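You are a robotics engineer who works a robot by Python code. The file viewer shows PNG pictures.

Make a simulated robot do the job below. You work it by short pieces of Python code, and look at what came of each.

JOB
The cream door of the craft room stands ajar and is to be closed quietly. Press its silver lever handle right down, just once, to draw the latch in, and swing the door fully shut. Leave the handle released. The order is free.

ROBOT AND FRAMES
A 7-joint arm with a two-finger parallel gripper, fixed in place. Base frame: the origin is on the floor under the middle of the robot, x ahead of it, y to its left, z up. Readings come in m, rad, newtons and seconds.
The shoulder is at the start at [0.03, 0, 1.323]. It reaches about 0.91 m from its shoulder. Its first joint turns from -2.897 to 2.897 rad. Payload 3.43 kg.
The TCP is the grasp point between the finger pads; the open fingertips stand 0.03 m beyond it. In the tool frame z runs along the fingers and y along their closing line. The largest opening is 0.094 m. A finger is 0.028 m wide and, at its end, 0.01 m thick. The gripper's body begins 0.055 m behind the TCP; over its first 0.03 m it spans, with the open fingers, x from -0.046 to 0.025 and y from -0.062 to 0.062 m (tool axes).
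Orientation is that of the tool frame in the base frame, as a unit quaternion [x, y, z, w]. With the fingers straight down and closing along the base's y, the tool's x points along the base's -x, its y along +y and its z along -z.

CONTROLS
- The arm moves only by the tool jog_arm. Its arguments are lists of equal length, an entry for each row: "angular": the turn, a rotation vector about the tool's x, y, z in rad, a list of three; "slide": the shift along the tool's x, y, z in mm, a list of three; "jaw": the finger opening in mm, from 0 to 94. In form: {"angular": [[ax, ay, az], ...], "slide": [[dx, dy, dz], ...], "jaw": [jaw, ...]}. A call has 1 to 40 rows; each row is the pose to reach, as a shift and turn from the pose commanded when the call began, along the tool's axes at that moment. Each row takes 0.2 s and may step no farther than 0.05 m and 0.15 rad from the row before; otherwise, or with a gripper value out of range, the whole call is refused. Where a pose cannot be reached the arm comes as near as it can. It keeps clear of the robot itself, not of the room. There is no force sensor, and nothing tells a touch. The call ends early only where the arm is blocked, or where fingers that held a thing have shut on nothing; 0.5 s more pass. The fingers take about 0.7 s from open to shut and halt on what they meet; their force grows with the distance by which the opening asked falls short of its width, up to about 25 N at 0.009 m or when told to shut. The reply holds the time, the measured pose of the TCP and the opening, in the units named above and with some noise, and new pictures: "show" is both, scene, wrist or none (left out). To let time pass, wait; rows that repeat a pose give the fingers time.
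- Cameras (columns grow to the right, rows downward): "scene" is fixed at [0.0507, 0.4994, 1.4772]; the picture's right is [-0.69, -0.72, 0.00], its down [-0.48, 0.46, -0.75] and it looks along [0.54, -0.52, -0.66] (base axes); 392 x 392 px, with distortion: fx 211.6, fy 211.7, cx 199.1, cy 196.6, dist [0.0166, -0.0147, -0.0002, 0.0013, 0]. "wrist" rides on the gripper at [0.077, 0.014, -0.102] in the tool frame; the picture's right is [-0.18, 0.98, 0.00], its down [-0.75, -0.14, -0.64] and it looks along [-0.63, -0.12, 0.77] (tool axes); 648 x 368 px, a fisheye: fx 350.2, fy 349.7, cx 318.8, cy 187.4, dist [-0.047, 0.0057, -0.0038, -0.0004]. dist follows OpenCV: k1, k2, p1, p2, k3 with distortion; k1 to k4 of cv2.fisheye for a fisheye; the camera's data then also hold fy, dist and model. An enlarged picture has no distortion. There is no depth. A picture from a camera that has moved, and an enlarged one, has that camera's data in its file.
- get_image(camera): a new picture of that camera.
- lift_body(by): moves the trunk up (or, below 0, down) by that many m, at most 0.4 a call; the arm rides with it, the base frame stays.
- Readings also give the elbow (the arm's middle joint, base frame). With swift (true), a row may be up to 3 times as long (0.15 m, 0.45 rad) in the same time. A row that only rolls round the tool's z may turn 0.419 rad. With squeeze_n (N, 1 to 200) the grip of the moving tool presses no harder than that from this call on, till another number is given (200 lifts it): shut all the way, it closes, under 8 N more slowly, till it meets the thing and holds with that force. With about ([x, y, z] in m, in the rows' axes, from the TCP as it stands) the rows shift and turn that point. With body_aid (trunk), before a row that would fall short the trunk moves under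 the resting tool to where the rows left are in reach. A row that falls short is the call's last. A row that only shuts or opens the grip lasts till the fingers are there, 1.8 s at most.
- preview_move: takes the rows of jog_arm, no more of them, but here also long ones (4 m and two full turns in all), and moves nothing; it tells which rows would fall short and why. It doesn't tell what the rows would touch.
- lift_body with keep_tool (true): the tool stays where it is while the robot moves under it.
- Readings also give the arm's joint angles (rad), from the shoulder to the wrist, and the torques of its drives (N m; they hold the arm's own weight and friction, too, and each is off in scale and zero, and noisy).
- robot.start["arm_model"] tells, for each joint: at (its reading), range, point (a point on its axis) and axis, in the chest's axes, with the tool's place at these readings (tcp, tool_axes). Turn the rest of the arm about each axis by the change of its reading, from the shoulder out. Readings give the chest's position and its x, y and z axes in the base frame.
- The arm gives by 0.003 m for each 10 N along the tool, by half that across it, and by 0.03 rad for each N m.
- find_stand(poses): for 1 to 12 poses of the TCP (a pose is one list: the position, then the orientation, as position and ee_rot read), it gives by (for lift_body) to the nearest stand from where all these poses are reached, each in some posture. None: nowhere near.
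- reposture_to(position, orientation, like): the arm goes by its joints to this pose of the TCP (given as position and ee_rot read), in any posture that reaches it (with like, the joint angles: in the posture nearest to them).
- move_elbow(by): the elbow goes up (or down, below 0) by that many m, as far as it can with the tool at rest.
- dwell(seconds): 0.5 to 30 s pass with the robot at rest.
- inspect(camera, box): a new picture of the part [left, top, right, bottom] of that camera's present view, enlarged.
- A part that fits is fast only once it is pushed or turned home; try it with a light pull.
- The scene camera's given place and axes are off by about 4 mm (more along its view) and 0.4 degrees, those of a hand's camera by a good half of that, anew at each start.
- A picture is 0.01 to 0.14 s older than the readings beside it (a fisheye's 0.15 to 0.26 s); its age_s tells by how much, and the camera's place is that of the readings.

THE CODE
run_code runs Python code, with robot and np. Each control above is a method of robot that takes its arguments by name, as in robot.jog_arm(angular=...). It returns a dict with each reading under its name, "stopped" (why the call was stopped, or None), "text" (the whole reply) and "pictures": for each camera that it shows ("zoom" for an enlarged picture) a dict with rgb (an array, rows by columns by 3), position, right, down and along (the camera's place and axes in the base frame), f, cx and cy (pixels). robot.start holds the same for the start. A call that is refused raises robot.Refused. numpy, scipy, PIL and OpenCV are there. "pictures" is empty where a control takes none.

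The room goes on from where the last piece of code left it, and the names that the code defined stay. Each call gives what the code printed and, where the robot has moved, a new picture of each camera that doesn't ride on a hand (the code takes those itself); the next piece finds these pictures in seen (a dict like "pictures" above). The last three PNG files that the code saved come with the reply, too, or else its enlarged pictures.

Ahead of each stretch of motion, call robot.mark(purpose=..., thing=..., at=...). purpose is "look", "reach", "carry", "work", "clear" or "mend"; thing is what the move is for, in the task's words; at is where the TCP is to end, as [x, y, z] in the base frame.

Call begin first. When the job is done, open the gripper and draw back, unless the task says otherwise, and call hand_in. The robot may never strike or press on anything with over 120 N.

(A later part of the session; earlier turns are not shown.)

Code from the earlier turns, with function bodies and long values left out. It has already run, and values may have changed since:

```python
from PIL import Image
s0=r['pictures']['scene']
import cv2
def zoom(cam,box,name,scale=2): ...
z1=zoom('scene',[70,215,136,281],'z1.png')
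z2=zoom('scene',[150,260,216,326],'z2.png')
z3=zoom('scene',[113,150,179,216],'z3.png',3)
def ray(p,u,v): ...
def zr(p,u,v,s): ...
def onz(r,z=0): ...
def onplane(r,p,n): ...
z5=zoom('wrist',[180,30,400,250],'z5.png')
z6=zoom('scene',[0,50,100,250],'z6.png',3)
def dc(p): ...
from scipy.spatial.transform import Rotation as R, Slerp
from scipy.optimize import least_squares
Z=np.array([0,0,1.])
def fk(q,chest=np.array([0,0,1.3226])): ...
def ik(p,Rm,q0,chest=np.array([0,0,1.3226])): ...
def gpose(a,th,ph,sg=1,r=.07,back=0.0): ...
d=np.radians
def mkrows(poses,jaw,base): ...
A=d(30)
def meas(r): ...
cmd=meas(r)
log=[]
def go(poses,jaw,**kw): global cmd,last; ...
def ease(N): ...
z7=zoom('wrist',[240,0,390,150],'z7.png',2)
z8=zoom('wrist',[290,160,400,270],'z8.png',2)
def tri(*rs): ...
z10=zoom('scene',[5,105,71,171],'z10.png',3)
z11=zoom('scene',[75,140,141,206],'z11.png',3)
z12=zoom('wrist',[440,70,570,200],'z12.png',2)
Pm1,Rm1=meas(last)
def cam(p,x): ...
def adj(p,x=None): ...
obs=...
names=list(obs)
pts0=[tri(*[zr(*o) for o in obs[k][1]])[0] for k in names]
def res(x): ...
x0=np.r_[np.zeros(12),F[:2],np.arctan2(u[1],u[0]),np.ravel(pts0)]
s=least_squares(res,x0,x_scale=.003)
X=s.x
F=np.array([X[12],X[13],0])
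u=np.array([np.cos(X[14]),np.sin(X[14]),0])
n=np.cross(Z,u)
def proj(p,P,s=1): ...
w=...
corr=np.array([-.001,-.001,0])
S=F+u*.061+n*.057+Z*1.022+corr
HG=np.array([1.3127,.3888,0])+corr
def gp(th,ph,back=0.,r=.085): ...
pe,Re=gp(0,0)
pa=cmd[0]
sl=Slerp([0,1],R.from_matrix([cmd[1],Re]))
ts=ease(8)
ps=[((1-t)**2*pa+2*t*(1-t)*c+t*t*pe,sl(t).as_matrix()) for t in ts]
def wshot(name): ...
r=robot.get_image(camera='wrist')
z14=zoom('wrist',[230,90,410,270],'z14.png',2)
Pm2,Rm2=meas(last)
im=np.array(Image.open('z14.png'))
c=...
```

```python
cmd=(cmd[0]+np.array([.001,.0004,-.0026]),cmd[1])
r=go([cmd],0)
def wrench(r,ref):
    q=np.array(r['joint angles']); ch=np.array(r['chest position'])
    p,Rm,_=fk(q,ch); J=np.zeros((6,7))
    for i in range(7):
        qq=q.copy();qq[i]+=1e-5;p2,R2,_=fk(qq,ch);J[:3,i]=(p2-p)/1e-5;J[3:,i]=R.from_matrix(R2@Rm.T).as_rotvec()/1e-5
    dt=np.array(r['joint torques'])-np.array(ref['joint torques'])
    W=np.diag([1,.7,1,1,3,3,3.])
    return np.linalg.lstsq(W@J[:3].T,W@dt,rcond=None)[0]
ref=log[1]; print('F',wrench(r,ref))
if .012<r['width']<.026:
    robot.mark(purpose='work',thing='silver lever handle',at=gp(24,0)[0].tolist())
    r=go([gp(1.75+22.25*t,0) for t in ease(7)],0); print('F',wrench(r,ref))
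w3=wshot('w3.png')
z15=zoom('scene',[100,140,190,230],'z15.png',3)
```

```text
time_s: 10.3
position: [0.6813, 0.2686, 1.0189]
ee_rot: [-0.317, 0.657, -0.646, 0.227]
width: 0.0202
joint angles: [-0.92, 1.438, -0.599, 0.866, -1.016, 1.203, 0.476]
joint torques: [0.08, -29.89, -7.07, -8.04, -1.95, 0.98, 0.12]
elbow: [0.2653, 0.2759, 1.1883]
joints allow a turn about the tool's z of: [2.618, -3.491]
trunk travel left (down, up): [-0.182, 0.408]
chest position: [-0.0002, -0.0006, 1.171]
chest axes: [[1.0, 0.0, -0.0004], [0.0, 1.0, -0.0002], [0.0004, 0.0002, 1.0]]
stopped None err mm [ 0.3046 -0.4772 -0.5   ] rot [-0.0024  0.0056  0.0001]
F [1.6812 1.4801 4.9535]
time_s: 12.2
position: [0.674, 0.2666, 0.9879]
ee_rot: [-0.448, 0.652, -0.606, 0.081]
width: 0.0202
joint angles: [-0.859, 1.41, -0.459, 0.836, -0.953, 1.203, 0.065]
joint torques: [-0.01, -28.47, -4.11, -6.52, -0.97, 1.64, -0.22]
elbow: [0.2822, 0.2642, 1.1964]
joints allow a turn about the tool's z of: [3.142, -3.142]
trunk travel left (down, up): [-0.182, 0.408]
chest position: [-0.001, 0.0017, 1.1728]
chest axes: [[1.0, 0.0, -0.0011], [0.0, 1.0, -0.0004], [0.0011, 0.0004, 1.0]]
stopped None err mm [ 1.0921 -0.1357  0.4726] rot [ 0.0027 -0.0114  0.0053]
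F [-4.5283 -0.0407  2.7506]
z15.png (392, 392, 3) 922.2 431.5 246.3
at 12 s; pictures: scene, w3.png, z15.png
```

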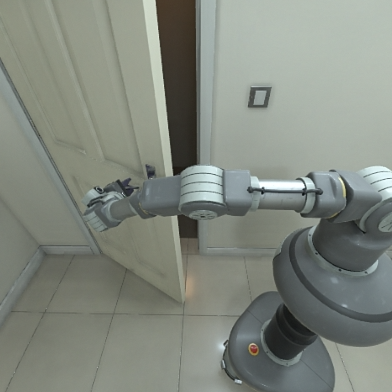

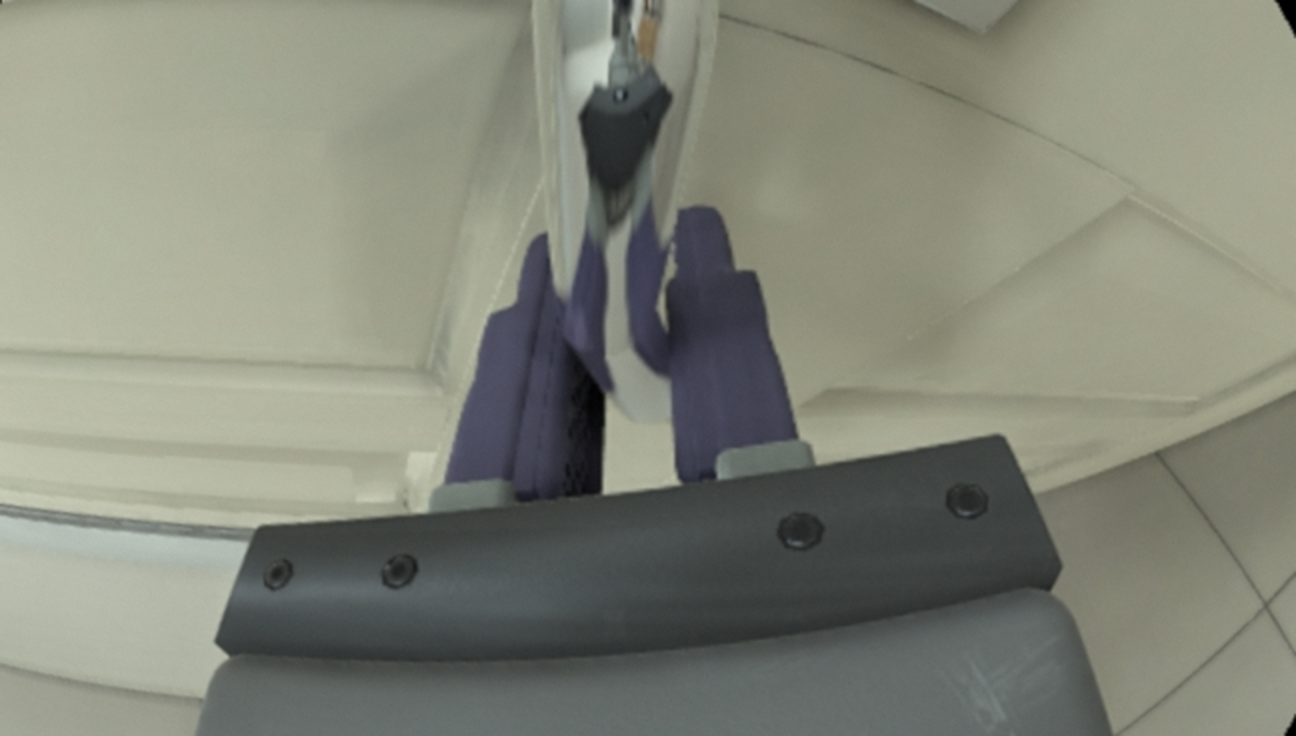

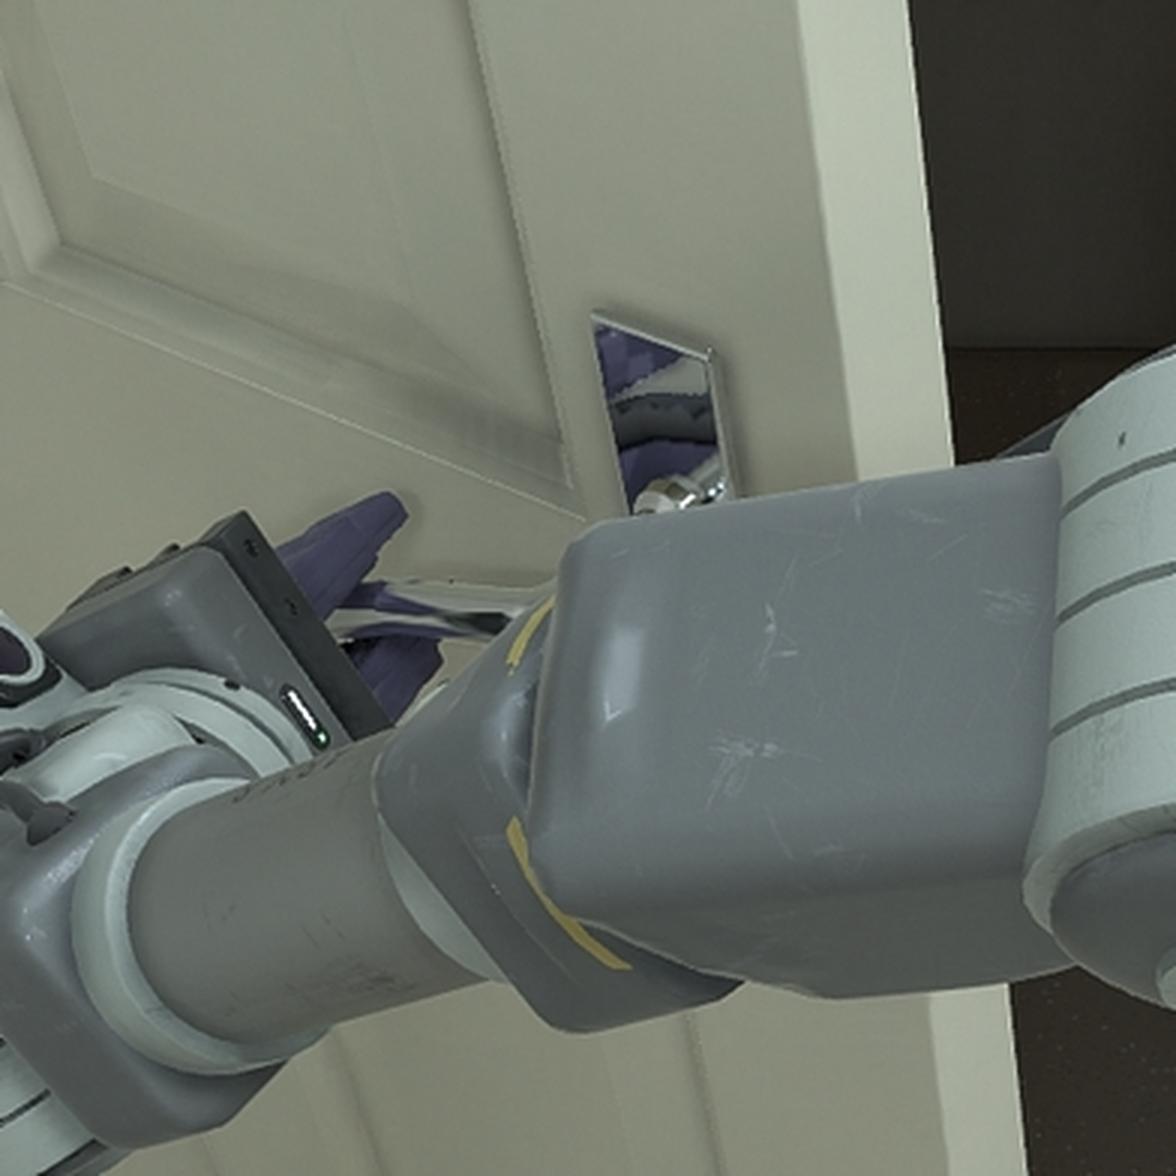

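```python
ref=last
def lever_state(r,th):
    p,Rm=meas(r); t=-np.sin(d(th))*u-np.cos(d(th))*Z
    return np.dot(wrench(r,ref),t), np.dot(cmd[0]-p,t)*1000
th=24
while th<49:
    robot.mark(purpose='work',thing='silver lever handle',at=gp(th+5,0)[0].tolist())
    r=go([gp(th+2.5,0),gp(th+5,0)],0); th+=5
    f,lag=lever_state(r,th); print('>>> th',th,'F',f,'lag',lag,'\n')
    if abs(f)>9 or lag>2 or r['stopped'] or abs(r['width']-.0202)>.0012: break
w4=wshot('w4.png')
z16=zoom('scene',[100,140,190,230],'z16.png',2)
```

```text
time_s: 13.1
position: [0.6707, 0.2656, 0.9797]
ee_rot: [-0.474, 0.646, -0.596, 0.049]
width: 0.0201
joint angles: [-0.846, 1.407, -0.429, 0.829, -0.939, 1.211, -0.021]
joint torques: [-0.17, -29.29, -4.1, -6.7, -1.19, 1.91, -0.37]
elbow: [0.2855, 0.2644, 1.1992]
joints allow a turn about the tool's z of: [3.316, -2.967]
trunk travel left (down, up): [-0.182, 0.408]
chest position: [-0.0008, 0.0018, 1.1728]
chest axes: [[1.0, 0.0, -0.0013], [0.0, 1.0, -0.0004], [0.0013, 0.0004, 1.0]]
stopped None err mm [ 0.9833 -0.2616 -1.0912] rot [-0.0008 -0.0141  0.0076]
>>> th 29 F -0.9130263369750942 lag -0.528118713893668 

time_s: 14.0
position: [0.6671, 0.2652, 0.9744]
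ee_rot: [-0.498, 0.642, -0.582, 0.018]
width: 0.0201
joint angles: [-0.833, 1.405, -0.4, 0.819, -0.922, 1.225, -0.11]
joint torques: [-0.21, -30.05, -4.62, -7.2, -1.41, 2.32, -0.51]
elbow: [0.2878, 0.2585, 1.1999]
joints allow a turn about the tool's z of: [3.316, -2.967]
trunk travel left (down, up): [-0.182, 0.408]
chest position: [-0.0005, 0.0019, 1.1727]
chest axes: [[1.0, 0.0, -0.0015], [0.0, 1.0, -0.0006], [0.0015, 0.0006, 1.0]]
stopped None err mm [ 1.1201  0.3621 -0.0686] rot [ 0.0044 -0.0165  0.007 ]
>>> th 34 F -1.8987227843581183 lag 0.6006969730661931 

time_s: 15.0
position: [0.6637, 0.2636, 0.9665]
ee_rot: [-0.523, 0.635, -0.568, -0.017]
width: 0.0201
joint angles: [-0.815, 1.408, -0.368, 0.798, -0.901, 1.25, -0.204]
joint torques: [0.26, -31.38, -4.36, -6.87, -1.44, 2.22, -0.32]
elbow: [0.2879, 0.2584, 1.1991]
joints allow a turn about the tool's z of: [3.491, -2.793]
trunk travel left (down, up): [-0.182, 0.408]
chest position: [-0.0009, 0.0019, 1.1728]
chest axes: [[1.0, 0.0002, -0.0013], [-0.0002, 1.0, -0.0006], [0.0013, 0.0006, 1.0]]
stopped None err mm [ 1.9741 -0.0726 -2.0078] rot [ 0.002  -0.0127  0.0059]
>>> th 39 F -2.045924231149295 lag -0.37418114695546684 

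time_s: 15.9
position: [0.6603, 0.2618, 0.961]
ee_rot: [-0.546, 0.628, -0.553, -0.048]
width: 0.0202
joint angles: [-0.803, 1.408, -0.34, 0.789, -0.885, 1.269, -0.29]
joint torques: [-0.11, -30.94, -4.01, -7.53, -1.34, 2.84, -0.52]
elbow: [0.293, 0.2527, 1.1976]
joints allow a turn about the tool's z of: [3.491, -2.793]
trunk travel left (down, up): [-0.182, 0.408]
chest position: [0.0018, 0.0002, 1.1714]
chest axes: [[1.0, -0.0001, -0.0017], [0.0001, 1.0, -0.0006], [0.0017, 0.0006, 1.0]]
stopped None err mm [ 3.3131 -0.5744 -1.954 ] rot [ 0.0051 -0.0153  0.0067]
>>> th 44 F -0.7594293696564337 lag 0.7086295222295714 

time_s: 16.9
position: [0.6588, 0.2611, 0.9617]
ee_rot: [-0.563, 0.621, -0.539, -0.078]
width: 0.0225
joint angles: [-0.784, 1.415, -0.316, 0.75, -0.869, 1.306, -0.382]
joint torques: [-2.03, -20.6, 1.7, -0.88, 2.17, 3.48, -0.56]
elbow: [0.2941, 0.2496, 1.1925]
joints allow a turn about the tool's z of: [3.665, -2.618]
trunk travel left (down, up): [-0.182, 0.408]
chest position: [0.0023, 0.0001, 1.1716]
chest axes: [[1.0, -0.0002, -0.002], [0.0002, 1.0, -0.0005], [0.002, 0.0005, 1.0]]
stopped None err mm [7.0008 0.1467 3.8503] rot [ 0.0071 -0.0269  0.0012]
>>> th 49 F 18.299081625912564 lag 7.651116814633041 

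z16.png (392, 392, 3) 922.2 431.5 246.3
at 17 s; pictures: scene, w4.png, z16.png
```

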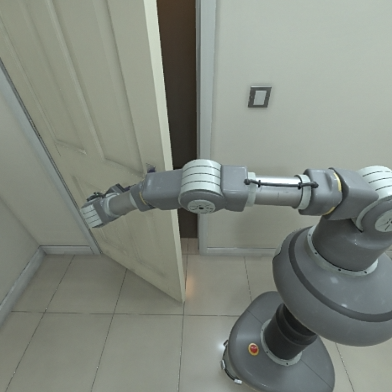

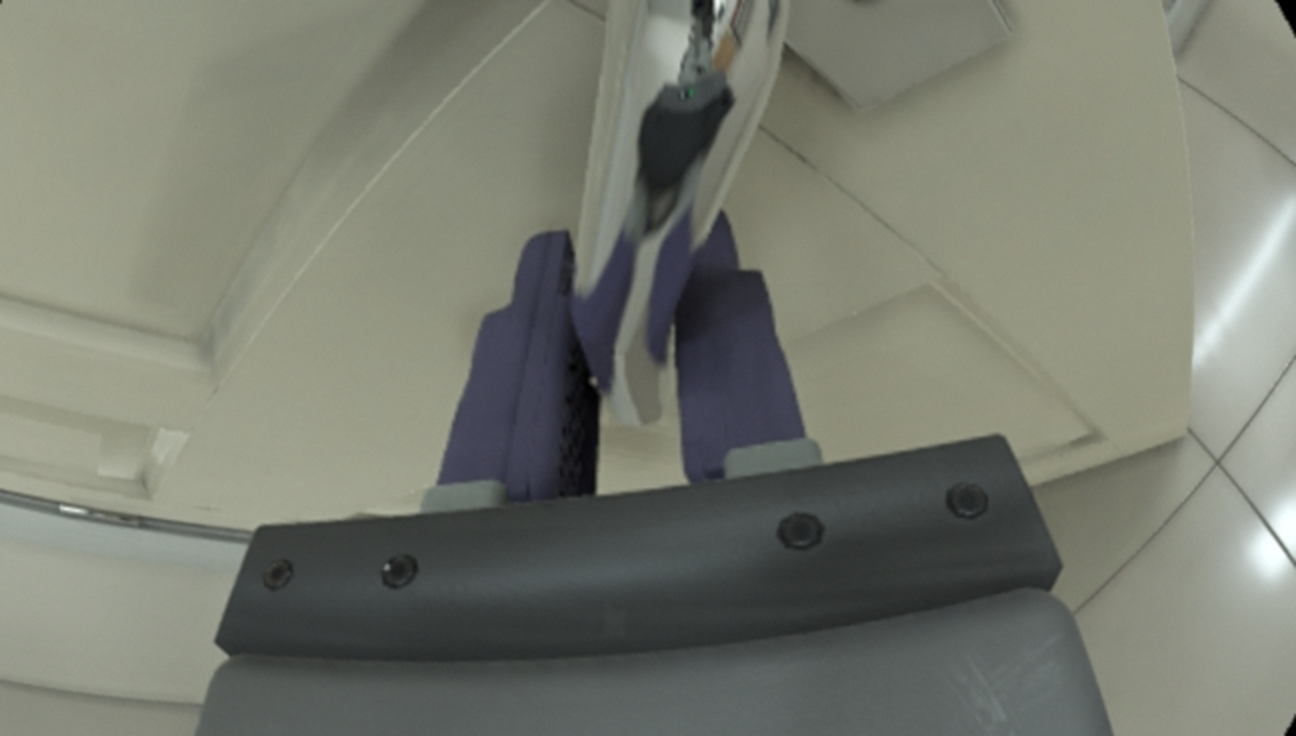

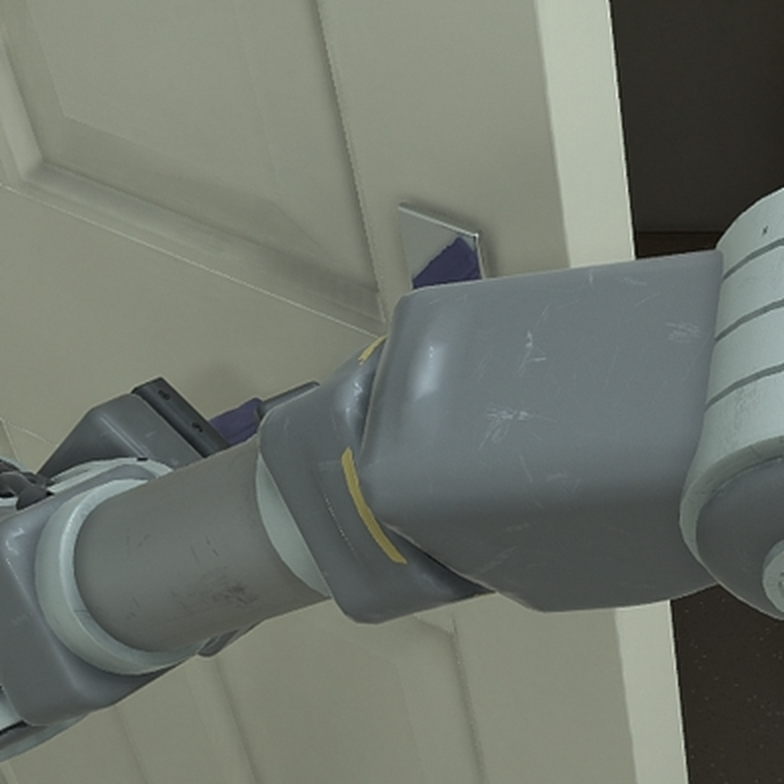

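```python
ts=ease(22)
ps=[gp(49-2*min(1,(i+1)/5),25*t) for i,t in enumerate(ts)]
pv=robot.preview_move(**mkrows(ps+[gp(47,31),gp(30,31),gp(15,31),gp(0,31),gp(0,31,.1)],0,cmd)); print(pv['text'])
if 'every row' in pv['text']:
    robot.mark(purpose='work',thing='cream door',at=ps[-1][0].tolist())
    r=go(ps,0)
    w5=wshot('w5.png')
    z17=zoom('scene',[130,100,240,210],'z17.png',3)
```

```text
every row is in reach
time_s: 21.8
position: [0.7718, -0.0003, 0.9623]
ee_rot: [0.68, -0.487, 0.545, -0.052]
width: 0.0212
joint angles: [-0.613, 1.344, -0.813, 1.318, -1.747, 0.23, 0.435]
joint torques: [4.37, -23.87, -8.68, -0.81, -0.24, 1.39, -0.35]
elbow: [0.3407, 0.1846, 1.2295]
joints allow a turn about the tool's z of: [3.665, -4.712]
trunk travel left (down, up): [-0.182, 0.408]
chest position: [0.0008, 0.0002, 1.1725]
chest axes: [[1.0, 0.0003, -0.0009], [-0.0003, 1.0, -0.0005], [0.0009, 0.0005, 1.0]]
stopped None err mm [2.8845 4.3216 2.4651] rot [ 0.0122 -0.0128  0.0061]
z17.png (392, 392, 3) 754.3 246.2 343.7
at 22 s; pictures: scene, w5.png, z17.png
```

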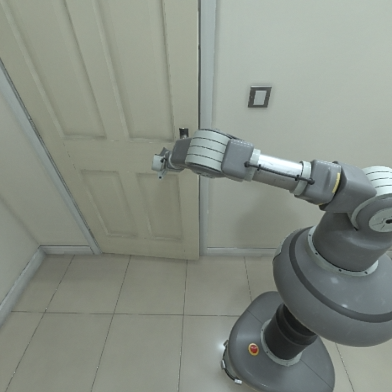

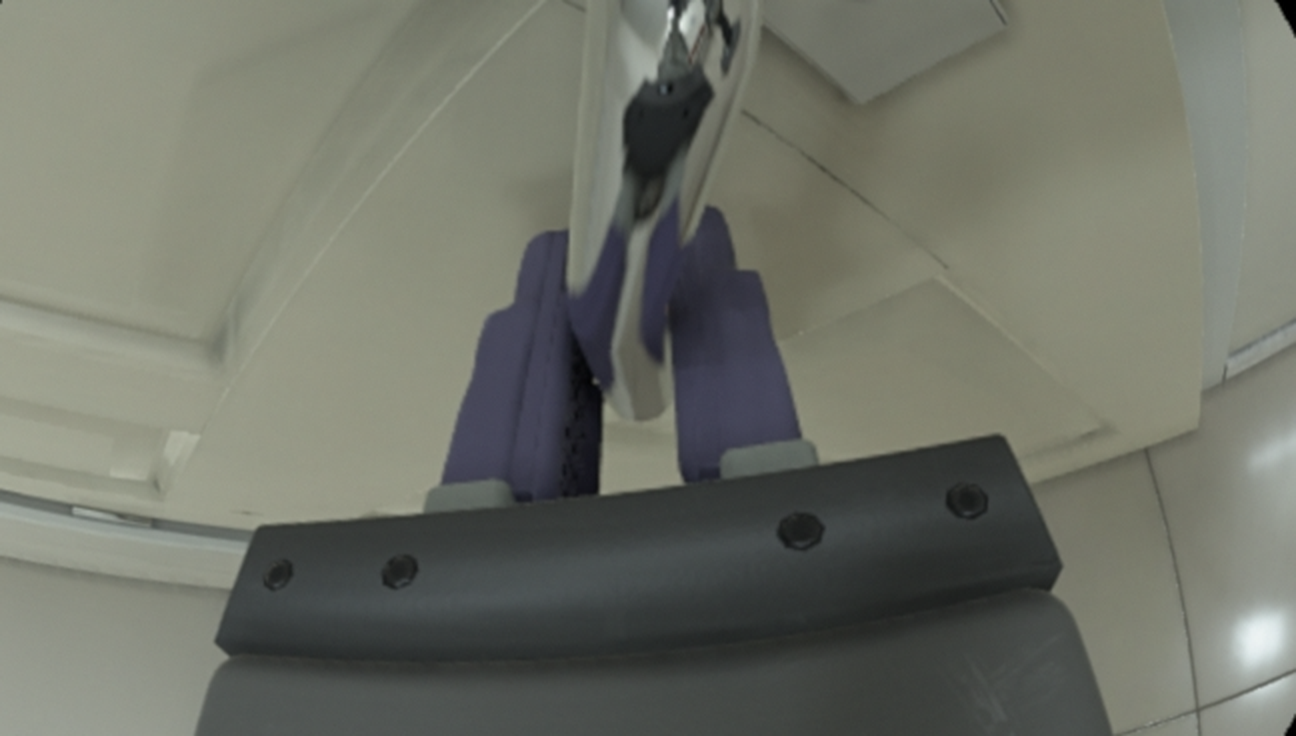

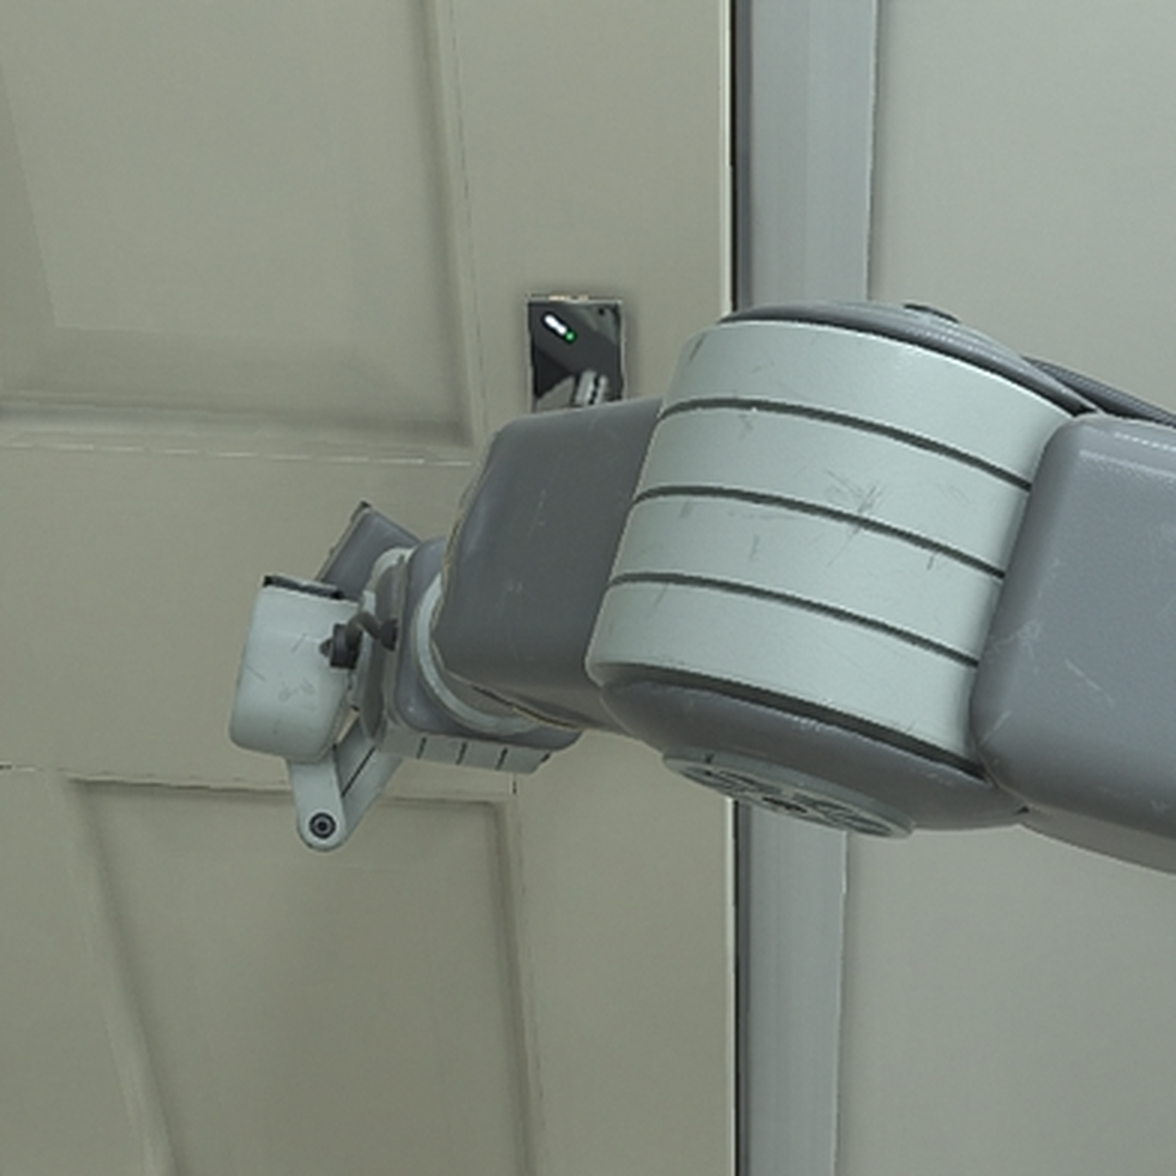

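```python
ref=last
def doorframe(ph):
    B=R.from_rotvec(Z*d(ph)).as_matrix(); return B@u,B@n
def state(ph):
    uu,nn=doorframe(ph); p,Rm=meas(last); e=(p-cmd[0])*1000; f=wrench(last,ref)
    print('>>> err u,n,z',round(e@uu,1),round(e@nn,1),round(e[2],1),' F u,n,z',round(f@uu,1),round(f@nn,1),round(f[2],1))
state(25)
ps=[gp(47,25+5.2*t) for t in ease(14)]
robot.mark(purpose='work',thing='cream door',at=ps[-1][0].tolist())
r=go(ps,0); state(30.2)
w6=wshot('w6.png')
z18=zoom('scene',[85,180,225,320],'z18.png',3)
z19=zoom('wrist',[520,80,648,240],'z19.png',1)
```

```text
>>> err u,n,z 5.0 1.4 2.5  F u,n,z 0.0 0.0 0.0
time_s: 24.9
position: [0.8044, -0.0409, 0.9622]
ee_rot: [0.702, -0.454, 0.544, -0.076]
width: 0.0212
joint angles: [-0.4, 1.311, -0.642, 1.211, -2.204, 0.278, 0.637]
joint torques: [14.53, -26.88, -14.06, -2.36, 0.27, 2.67, -0.35]
elbow: [0.3699, 0.121, 1.2396]
joints allow a turn about the tool's z of: [3.84, -4.538]
trunk travel left (down, up): [-0.182, 0.408]
chest position: [-0.0003, 0.0016, 1.1724]
chest axes: [[1.0, 0.0011, 0.0004], [-0.0011, 1.0, -0.002], [-0.0004, 0.002, 1.0]]
stopped None err mm [-2.3156 11.3005  2.3651] rot [ 0.0088 -0.0133  0.008 ]
>>> err u,n,z 6.4 9.6 2.4  F u,n,z 2.6 -21.7 -1.2
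z18.png (392, 392, 3) 593.1 319.4 46.7
z19.png (648, 648, 3) 675.9 -447.7 420.2
at 25 s; pictures: scene, w6.png, z18.png, z19.png
```

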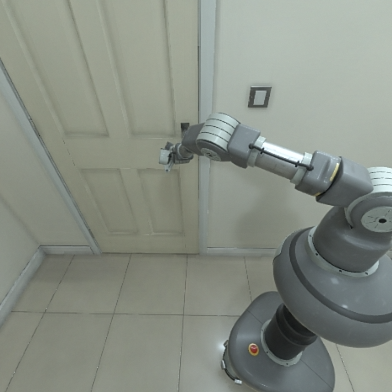

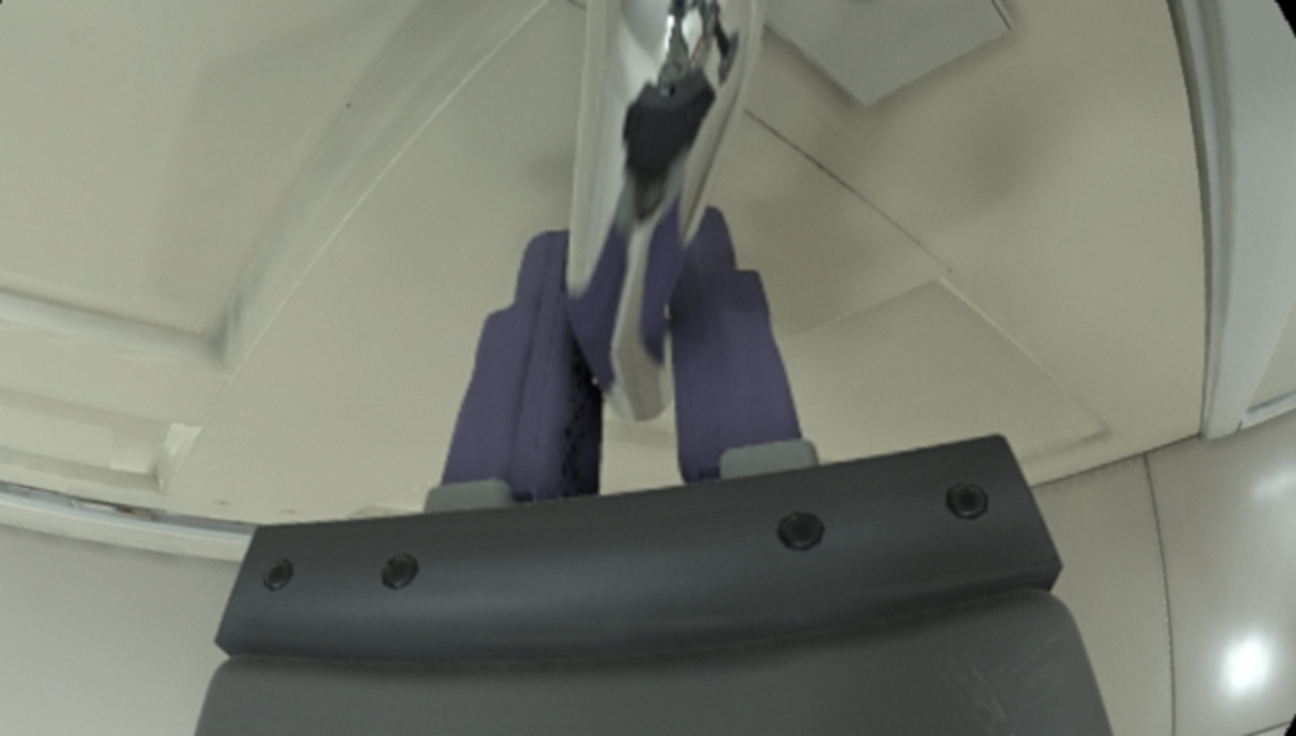

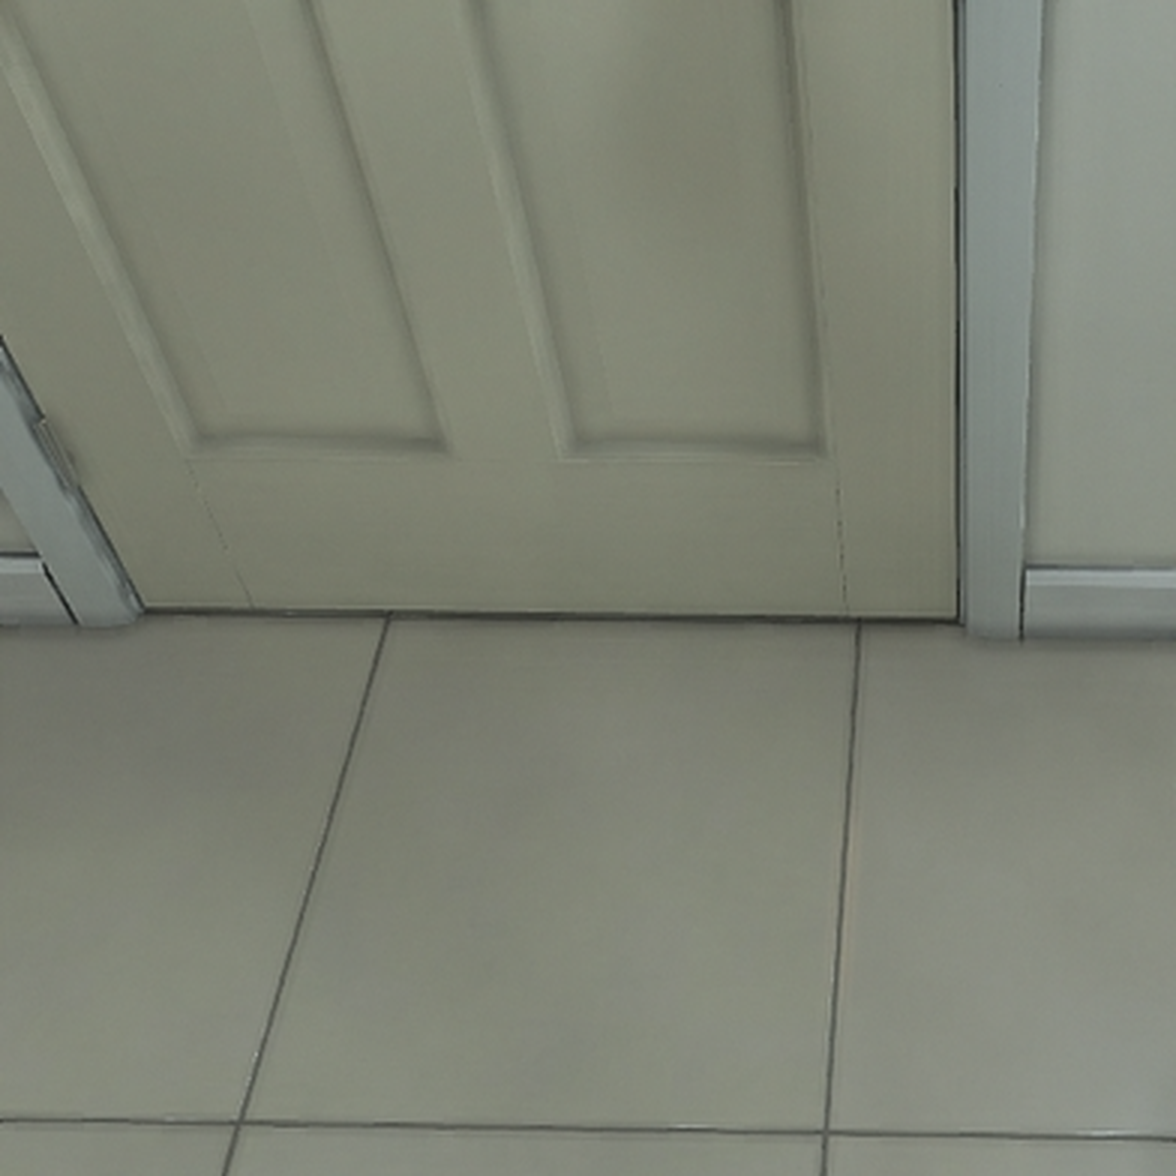

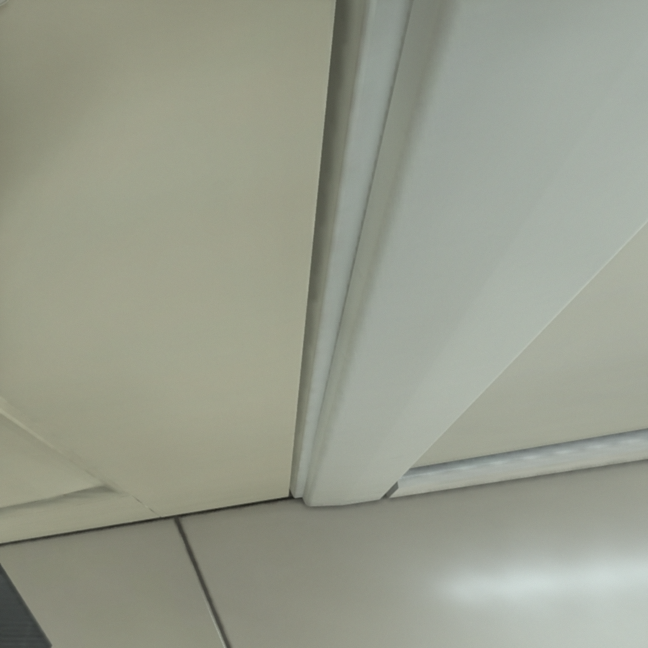

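```python
z20=zoom('scene',[70,215,136,281],'z20.png',2)
z21=zoom('scene',[160,220,226,286],'z21.png',3)
w=[onz(zr(adj(z18),a,b,3)) for a,b in[(957,618),(146,606),(825,1132),(240,1124),(1020,640),(80,627)]]
for i,j in[(0,1),(2,3),(4,5)]: v=w[j]-w[i]; print(np.degrees(np.arctan2(v[1],v[0])))
g=z18['rgb'].astype(float).mean(2); pts=[]
for c in range(55,315,5):
    r0=int(202+(c-48)/271*4); col=g[r0-5:r0+5,c-2:c+3].mean(1); gr=np.clip(-np.diff(col),0,None)**2
    pts.append(onz(ray(adj(z18),c,r0-5+.5+(gr*np.arange(9)).sum()/gr.sum()),.0087))
pts=np.array(pts); k=np.polyfit(pts[:,0],pts[:,1],1); print('door foot angle',np.degrees(np.arctan(k[0])))
```

```text
z20.png (392, 392, 3) 1260.0 767.4 -109.3
z21.png (392, 392, 3) 1256.8 232.2 -138.4
45.075590562841214
45.374752833955476
45.15131248636771
door foot angle 45.15472191549318
at 25 s; pictures: z20.png, z21.png
```

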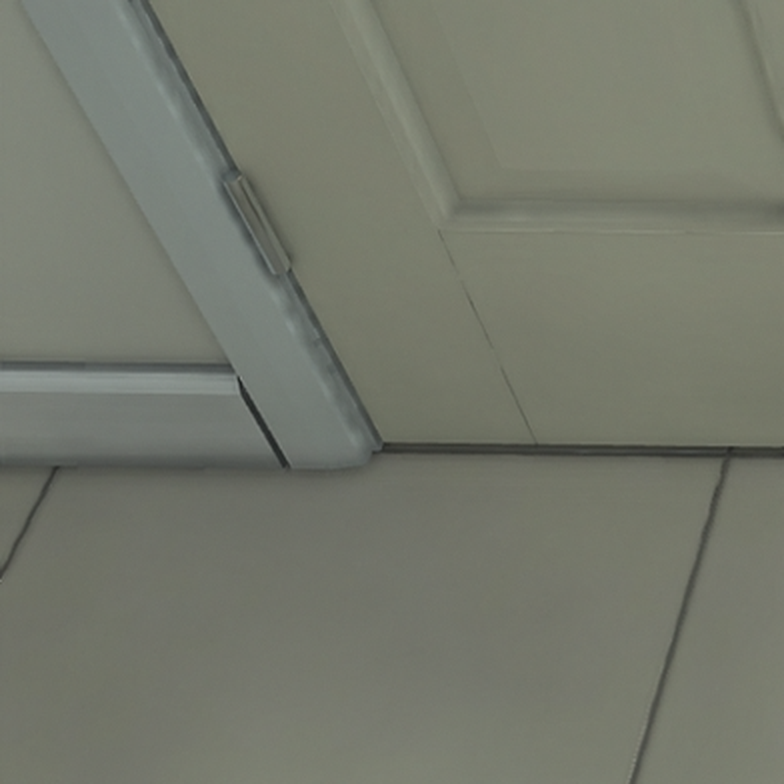

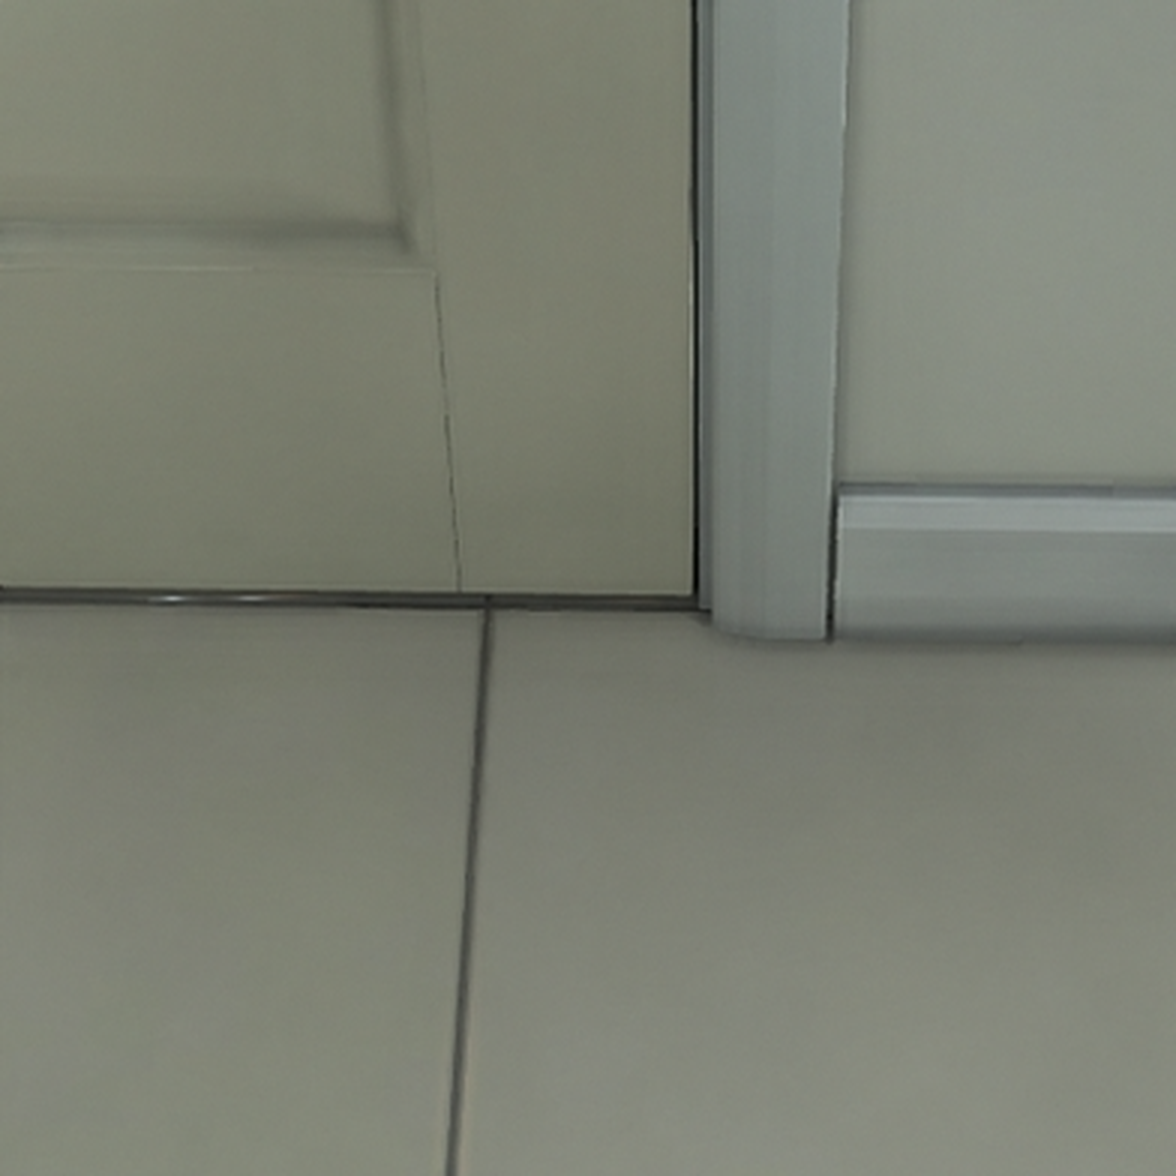

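```python
ps=[gp(47-45.5*t,30.2-.15*min(1,t*3)) for t in ease(14)]
pv=robot.preview_move(**mkrows(ps,0,cmd)); print(pv['text'])
if 'every row' in pv['text']:
    robot.mark(purpose='work',thing='silver lever handle',at=ps[-1][0].tolist())
    r=go(ps,0); state(30.05)
    w7=wshot('w7.png')
    z22=zoom('scene',[150,100,216,166],'z22.png',3)
    z23=zoom('scene',[160,220,226,286],'z23.png',3)
```

```text
every row is in reach
time_s: 28.1
position: [0.8185, -0.0259, 1.0184]
ee_rot: [0.486, -0.551, 0.566, -0.373]
width: 0.0204
joint angles: [-0.157, 1.201, -0.195, 1.269, -2.676, 0.799, 1.318]
joint torques: [7.14, -32.43, -6.26, -12.43, 0.48, 2.69, 0.2]
elbow: [0.3796, 0.0502, 1.2677]
joints allow a turn about the tool's z of: [2.094, -5.934]
trunk travel left (down, up): [-0.182, 0.408]
chest position: [-0.0017, 0.0017, 1.1732]
chest axes: [[1.0, 0.0001, 0.0006], [-0.0001, 1.0, -0.001], [-0.0006, 0.001, 1.0]]
stopped None err mm [-6.0345  5.7616 -1.375 ] rot [-0.0093  0.0092 -0.0043]
>>> err u,n,z -0.1 8.3 -1.4  F u,n,z 18.1 -23.6 4.9
z22.png (392, 392, 3) 1256.8 291.4 572.7
z23.png (392, 392, 3) 1256.8 232.2 -138.4
at 28 s; pictures: scene, w7.png, z22.png, z23.png
```

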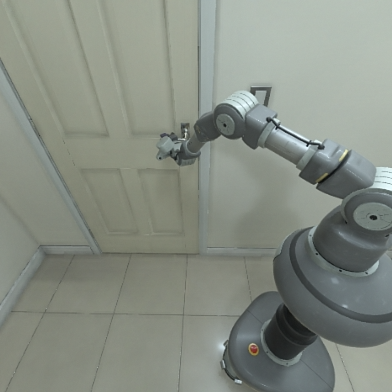

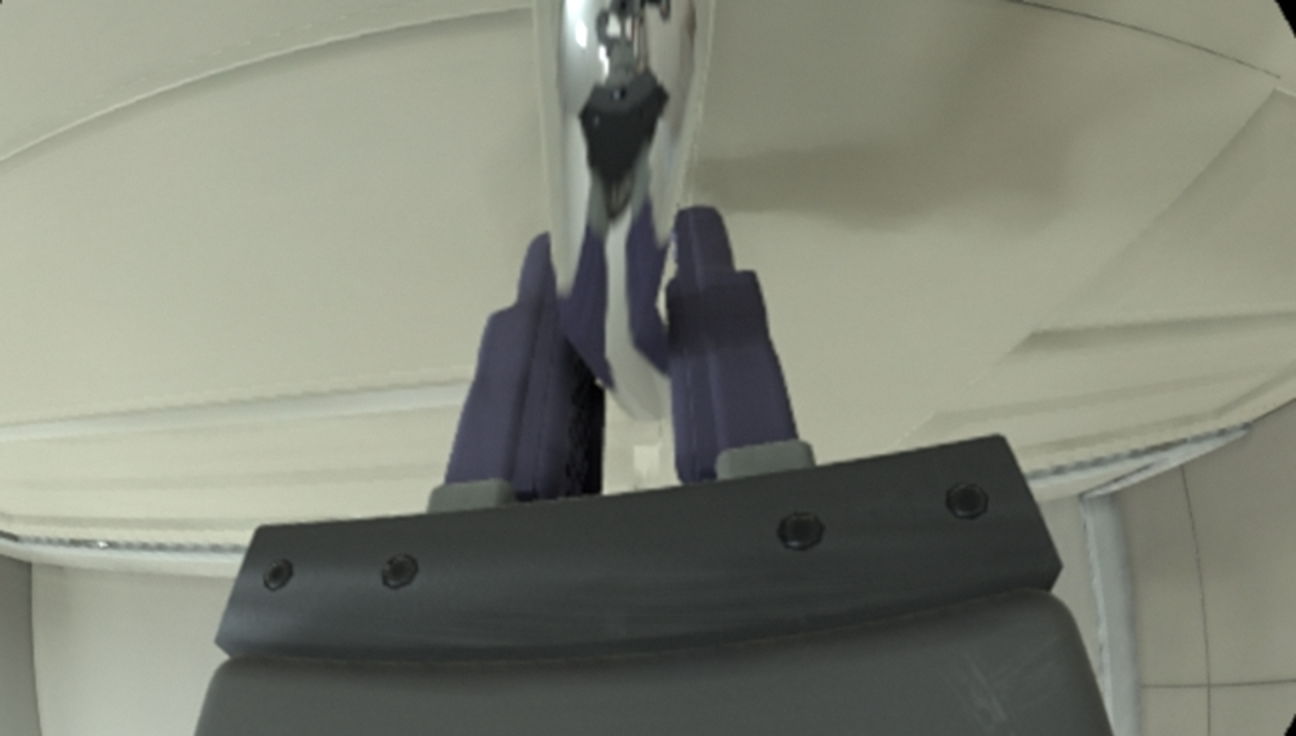

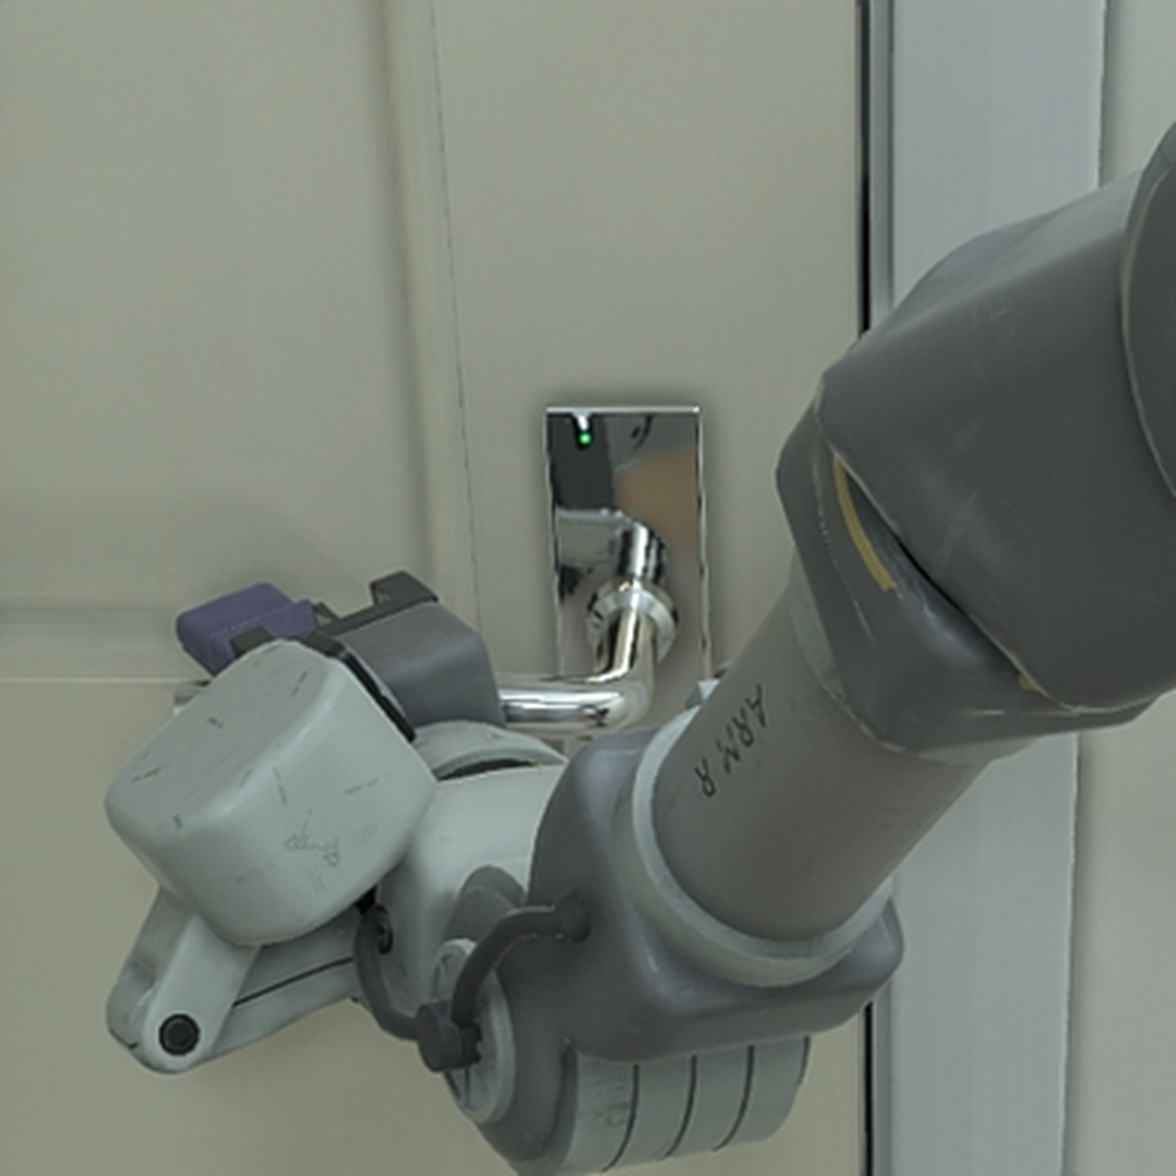

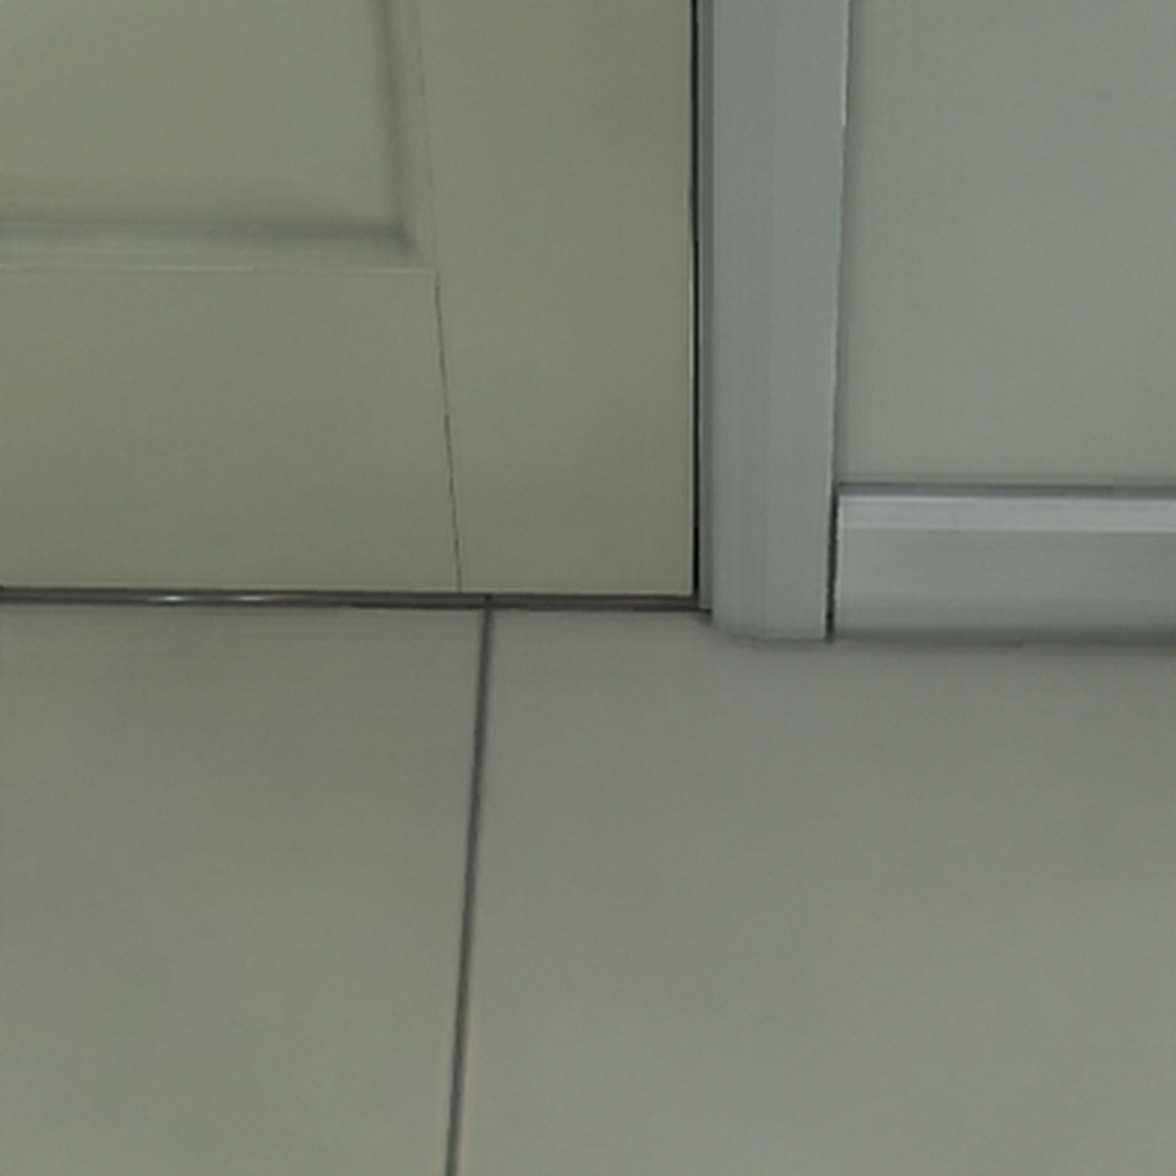

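```python
pre=[gp(1.2,29.9),gp(.9,29.75),gp(.6,29.6),gp(.3,29.5),gp(0,29.4)]
ps=pre+[gp(0,29.4,back=.17*t) for t in ease(10)]
pv=robot.preview_move(**mkrows(ps,70,cmd)); print(pv['text'])
if 'every row' in pv['text']:
    robot.mark(purpose='clear',thing='silver lever handle',at=ps[-1][0].tolist())
    r=go(ps,70)
    w8=wshot('w8.png')
    z24=zoom('scene',[150,100,216,166],'z24.png',3)
    z25=zoom('scene',[160,220,226,286],'z25.png',3)
```

```text
every row is in reach
time_s: 31.7
position: [0.6565, 0.0179, 1.0332]
ee_rot: [0.474, -0.554, 0.567, -0.384]
width: 0.0695
joint angles: [-0.304, 0.932, -0.164, 1.962, -2.653, 1.223, 1.459]
joint torques: [0.16, -22.05, -1.43, -4.19, 0.0, 1.24, 0.07]
elbow: [0.333, 0.0866, 1.3606]
joints allow a turn about the tool's z of: [2.094, -5.934]
trunk travel left (down, up): [-0.182, 0.408]
chest position: [0.0008, -0.0005, 1.1742]
chest axes: [[1.0, 0.0, -0.0003], [0.0, 1.0, -0.0001], [0.0003, 0.0001, 1.0]]
stopped None err mm [ 0.2117 -1.261   0.8411] rot [-0.0058  0.0033  0.0026]
z24.png (392, 392, 3) 1256.8 291.4 572.7
z25.png (392, 392, 3) 1256.8 232.2 -138.4
at 32 s; pictures: scene, w8.png, z24.png, z25.png
```

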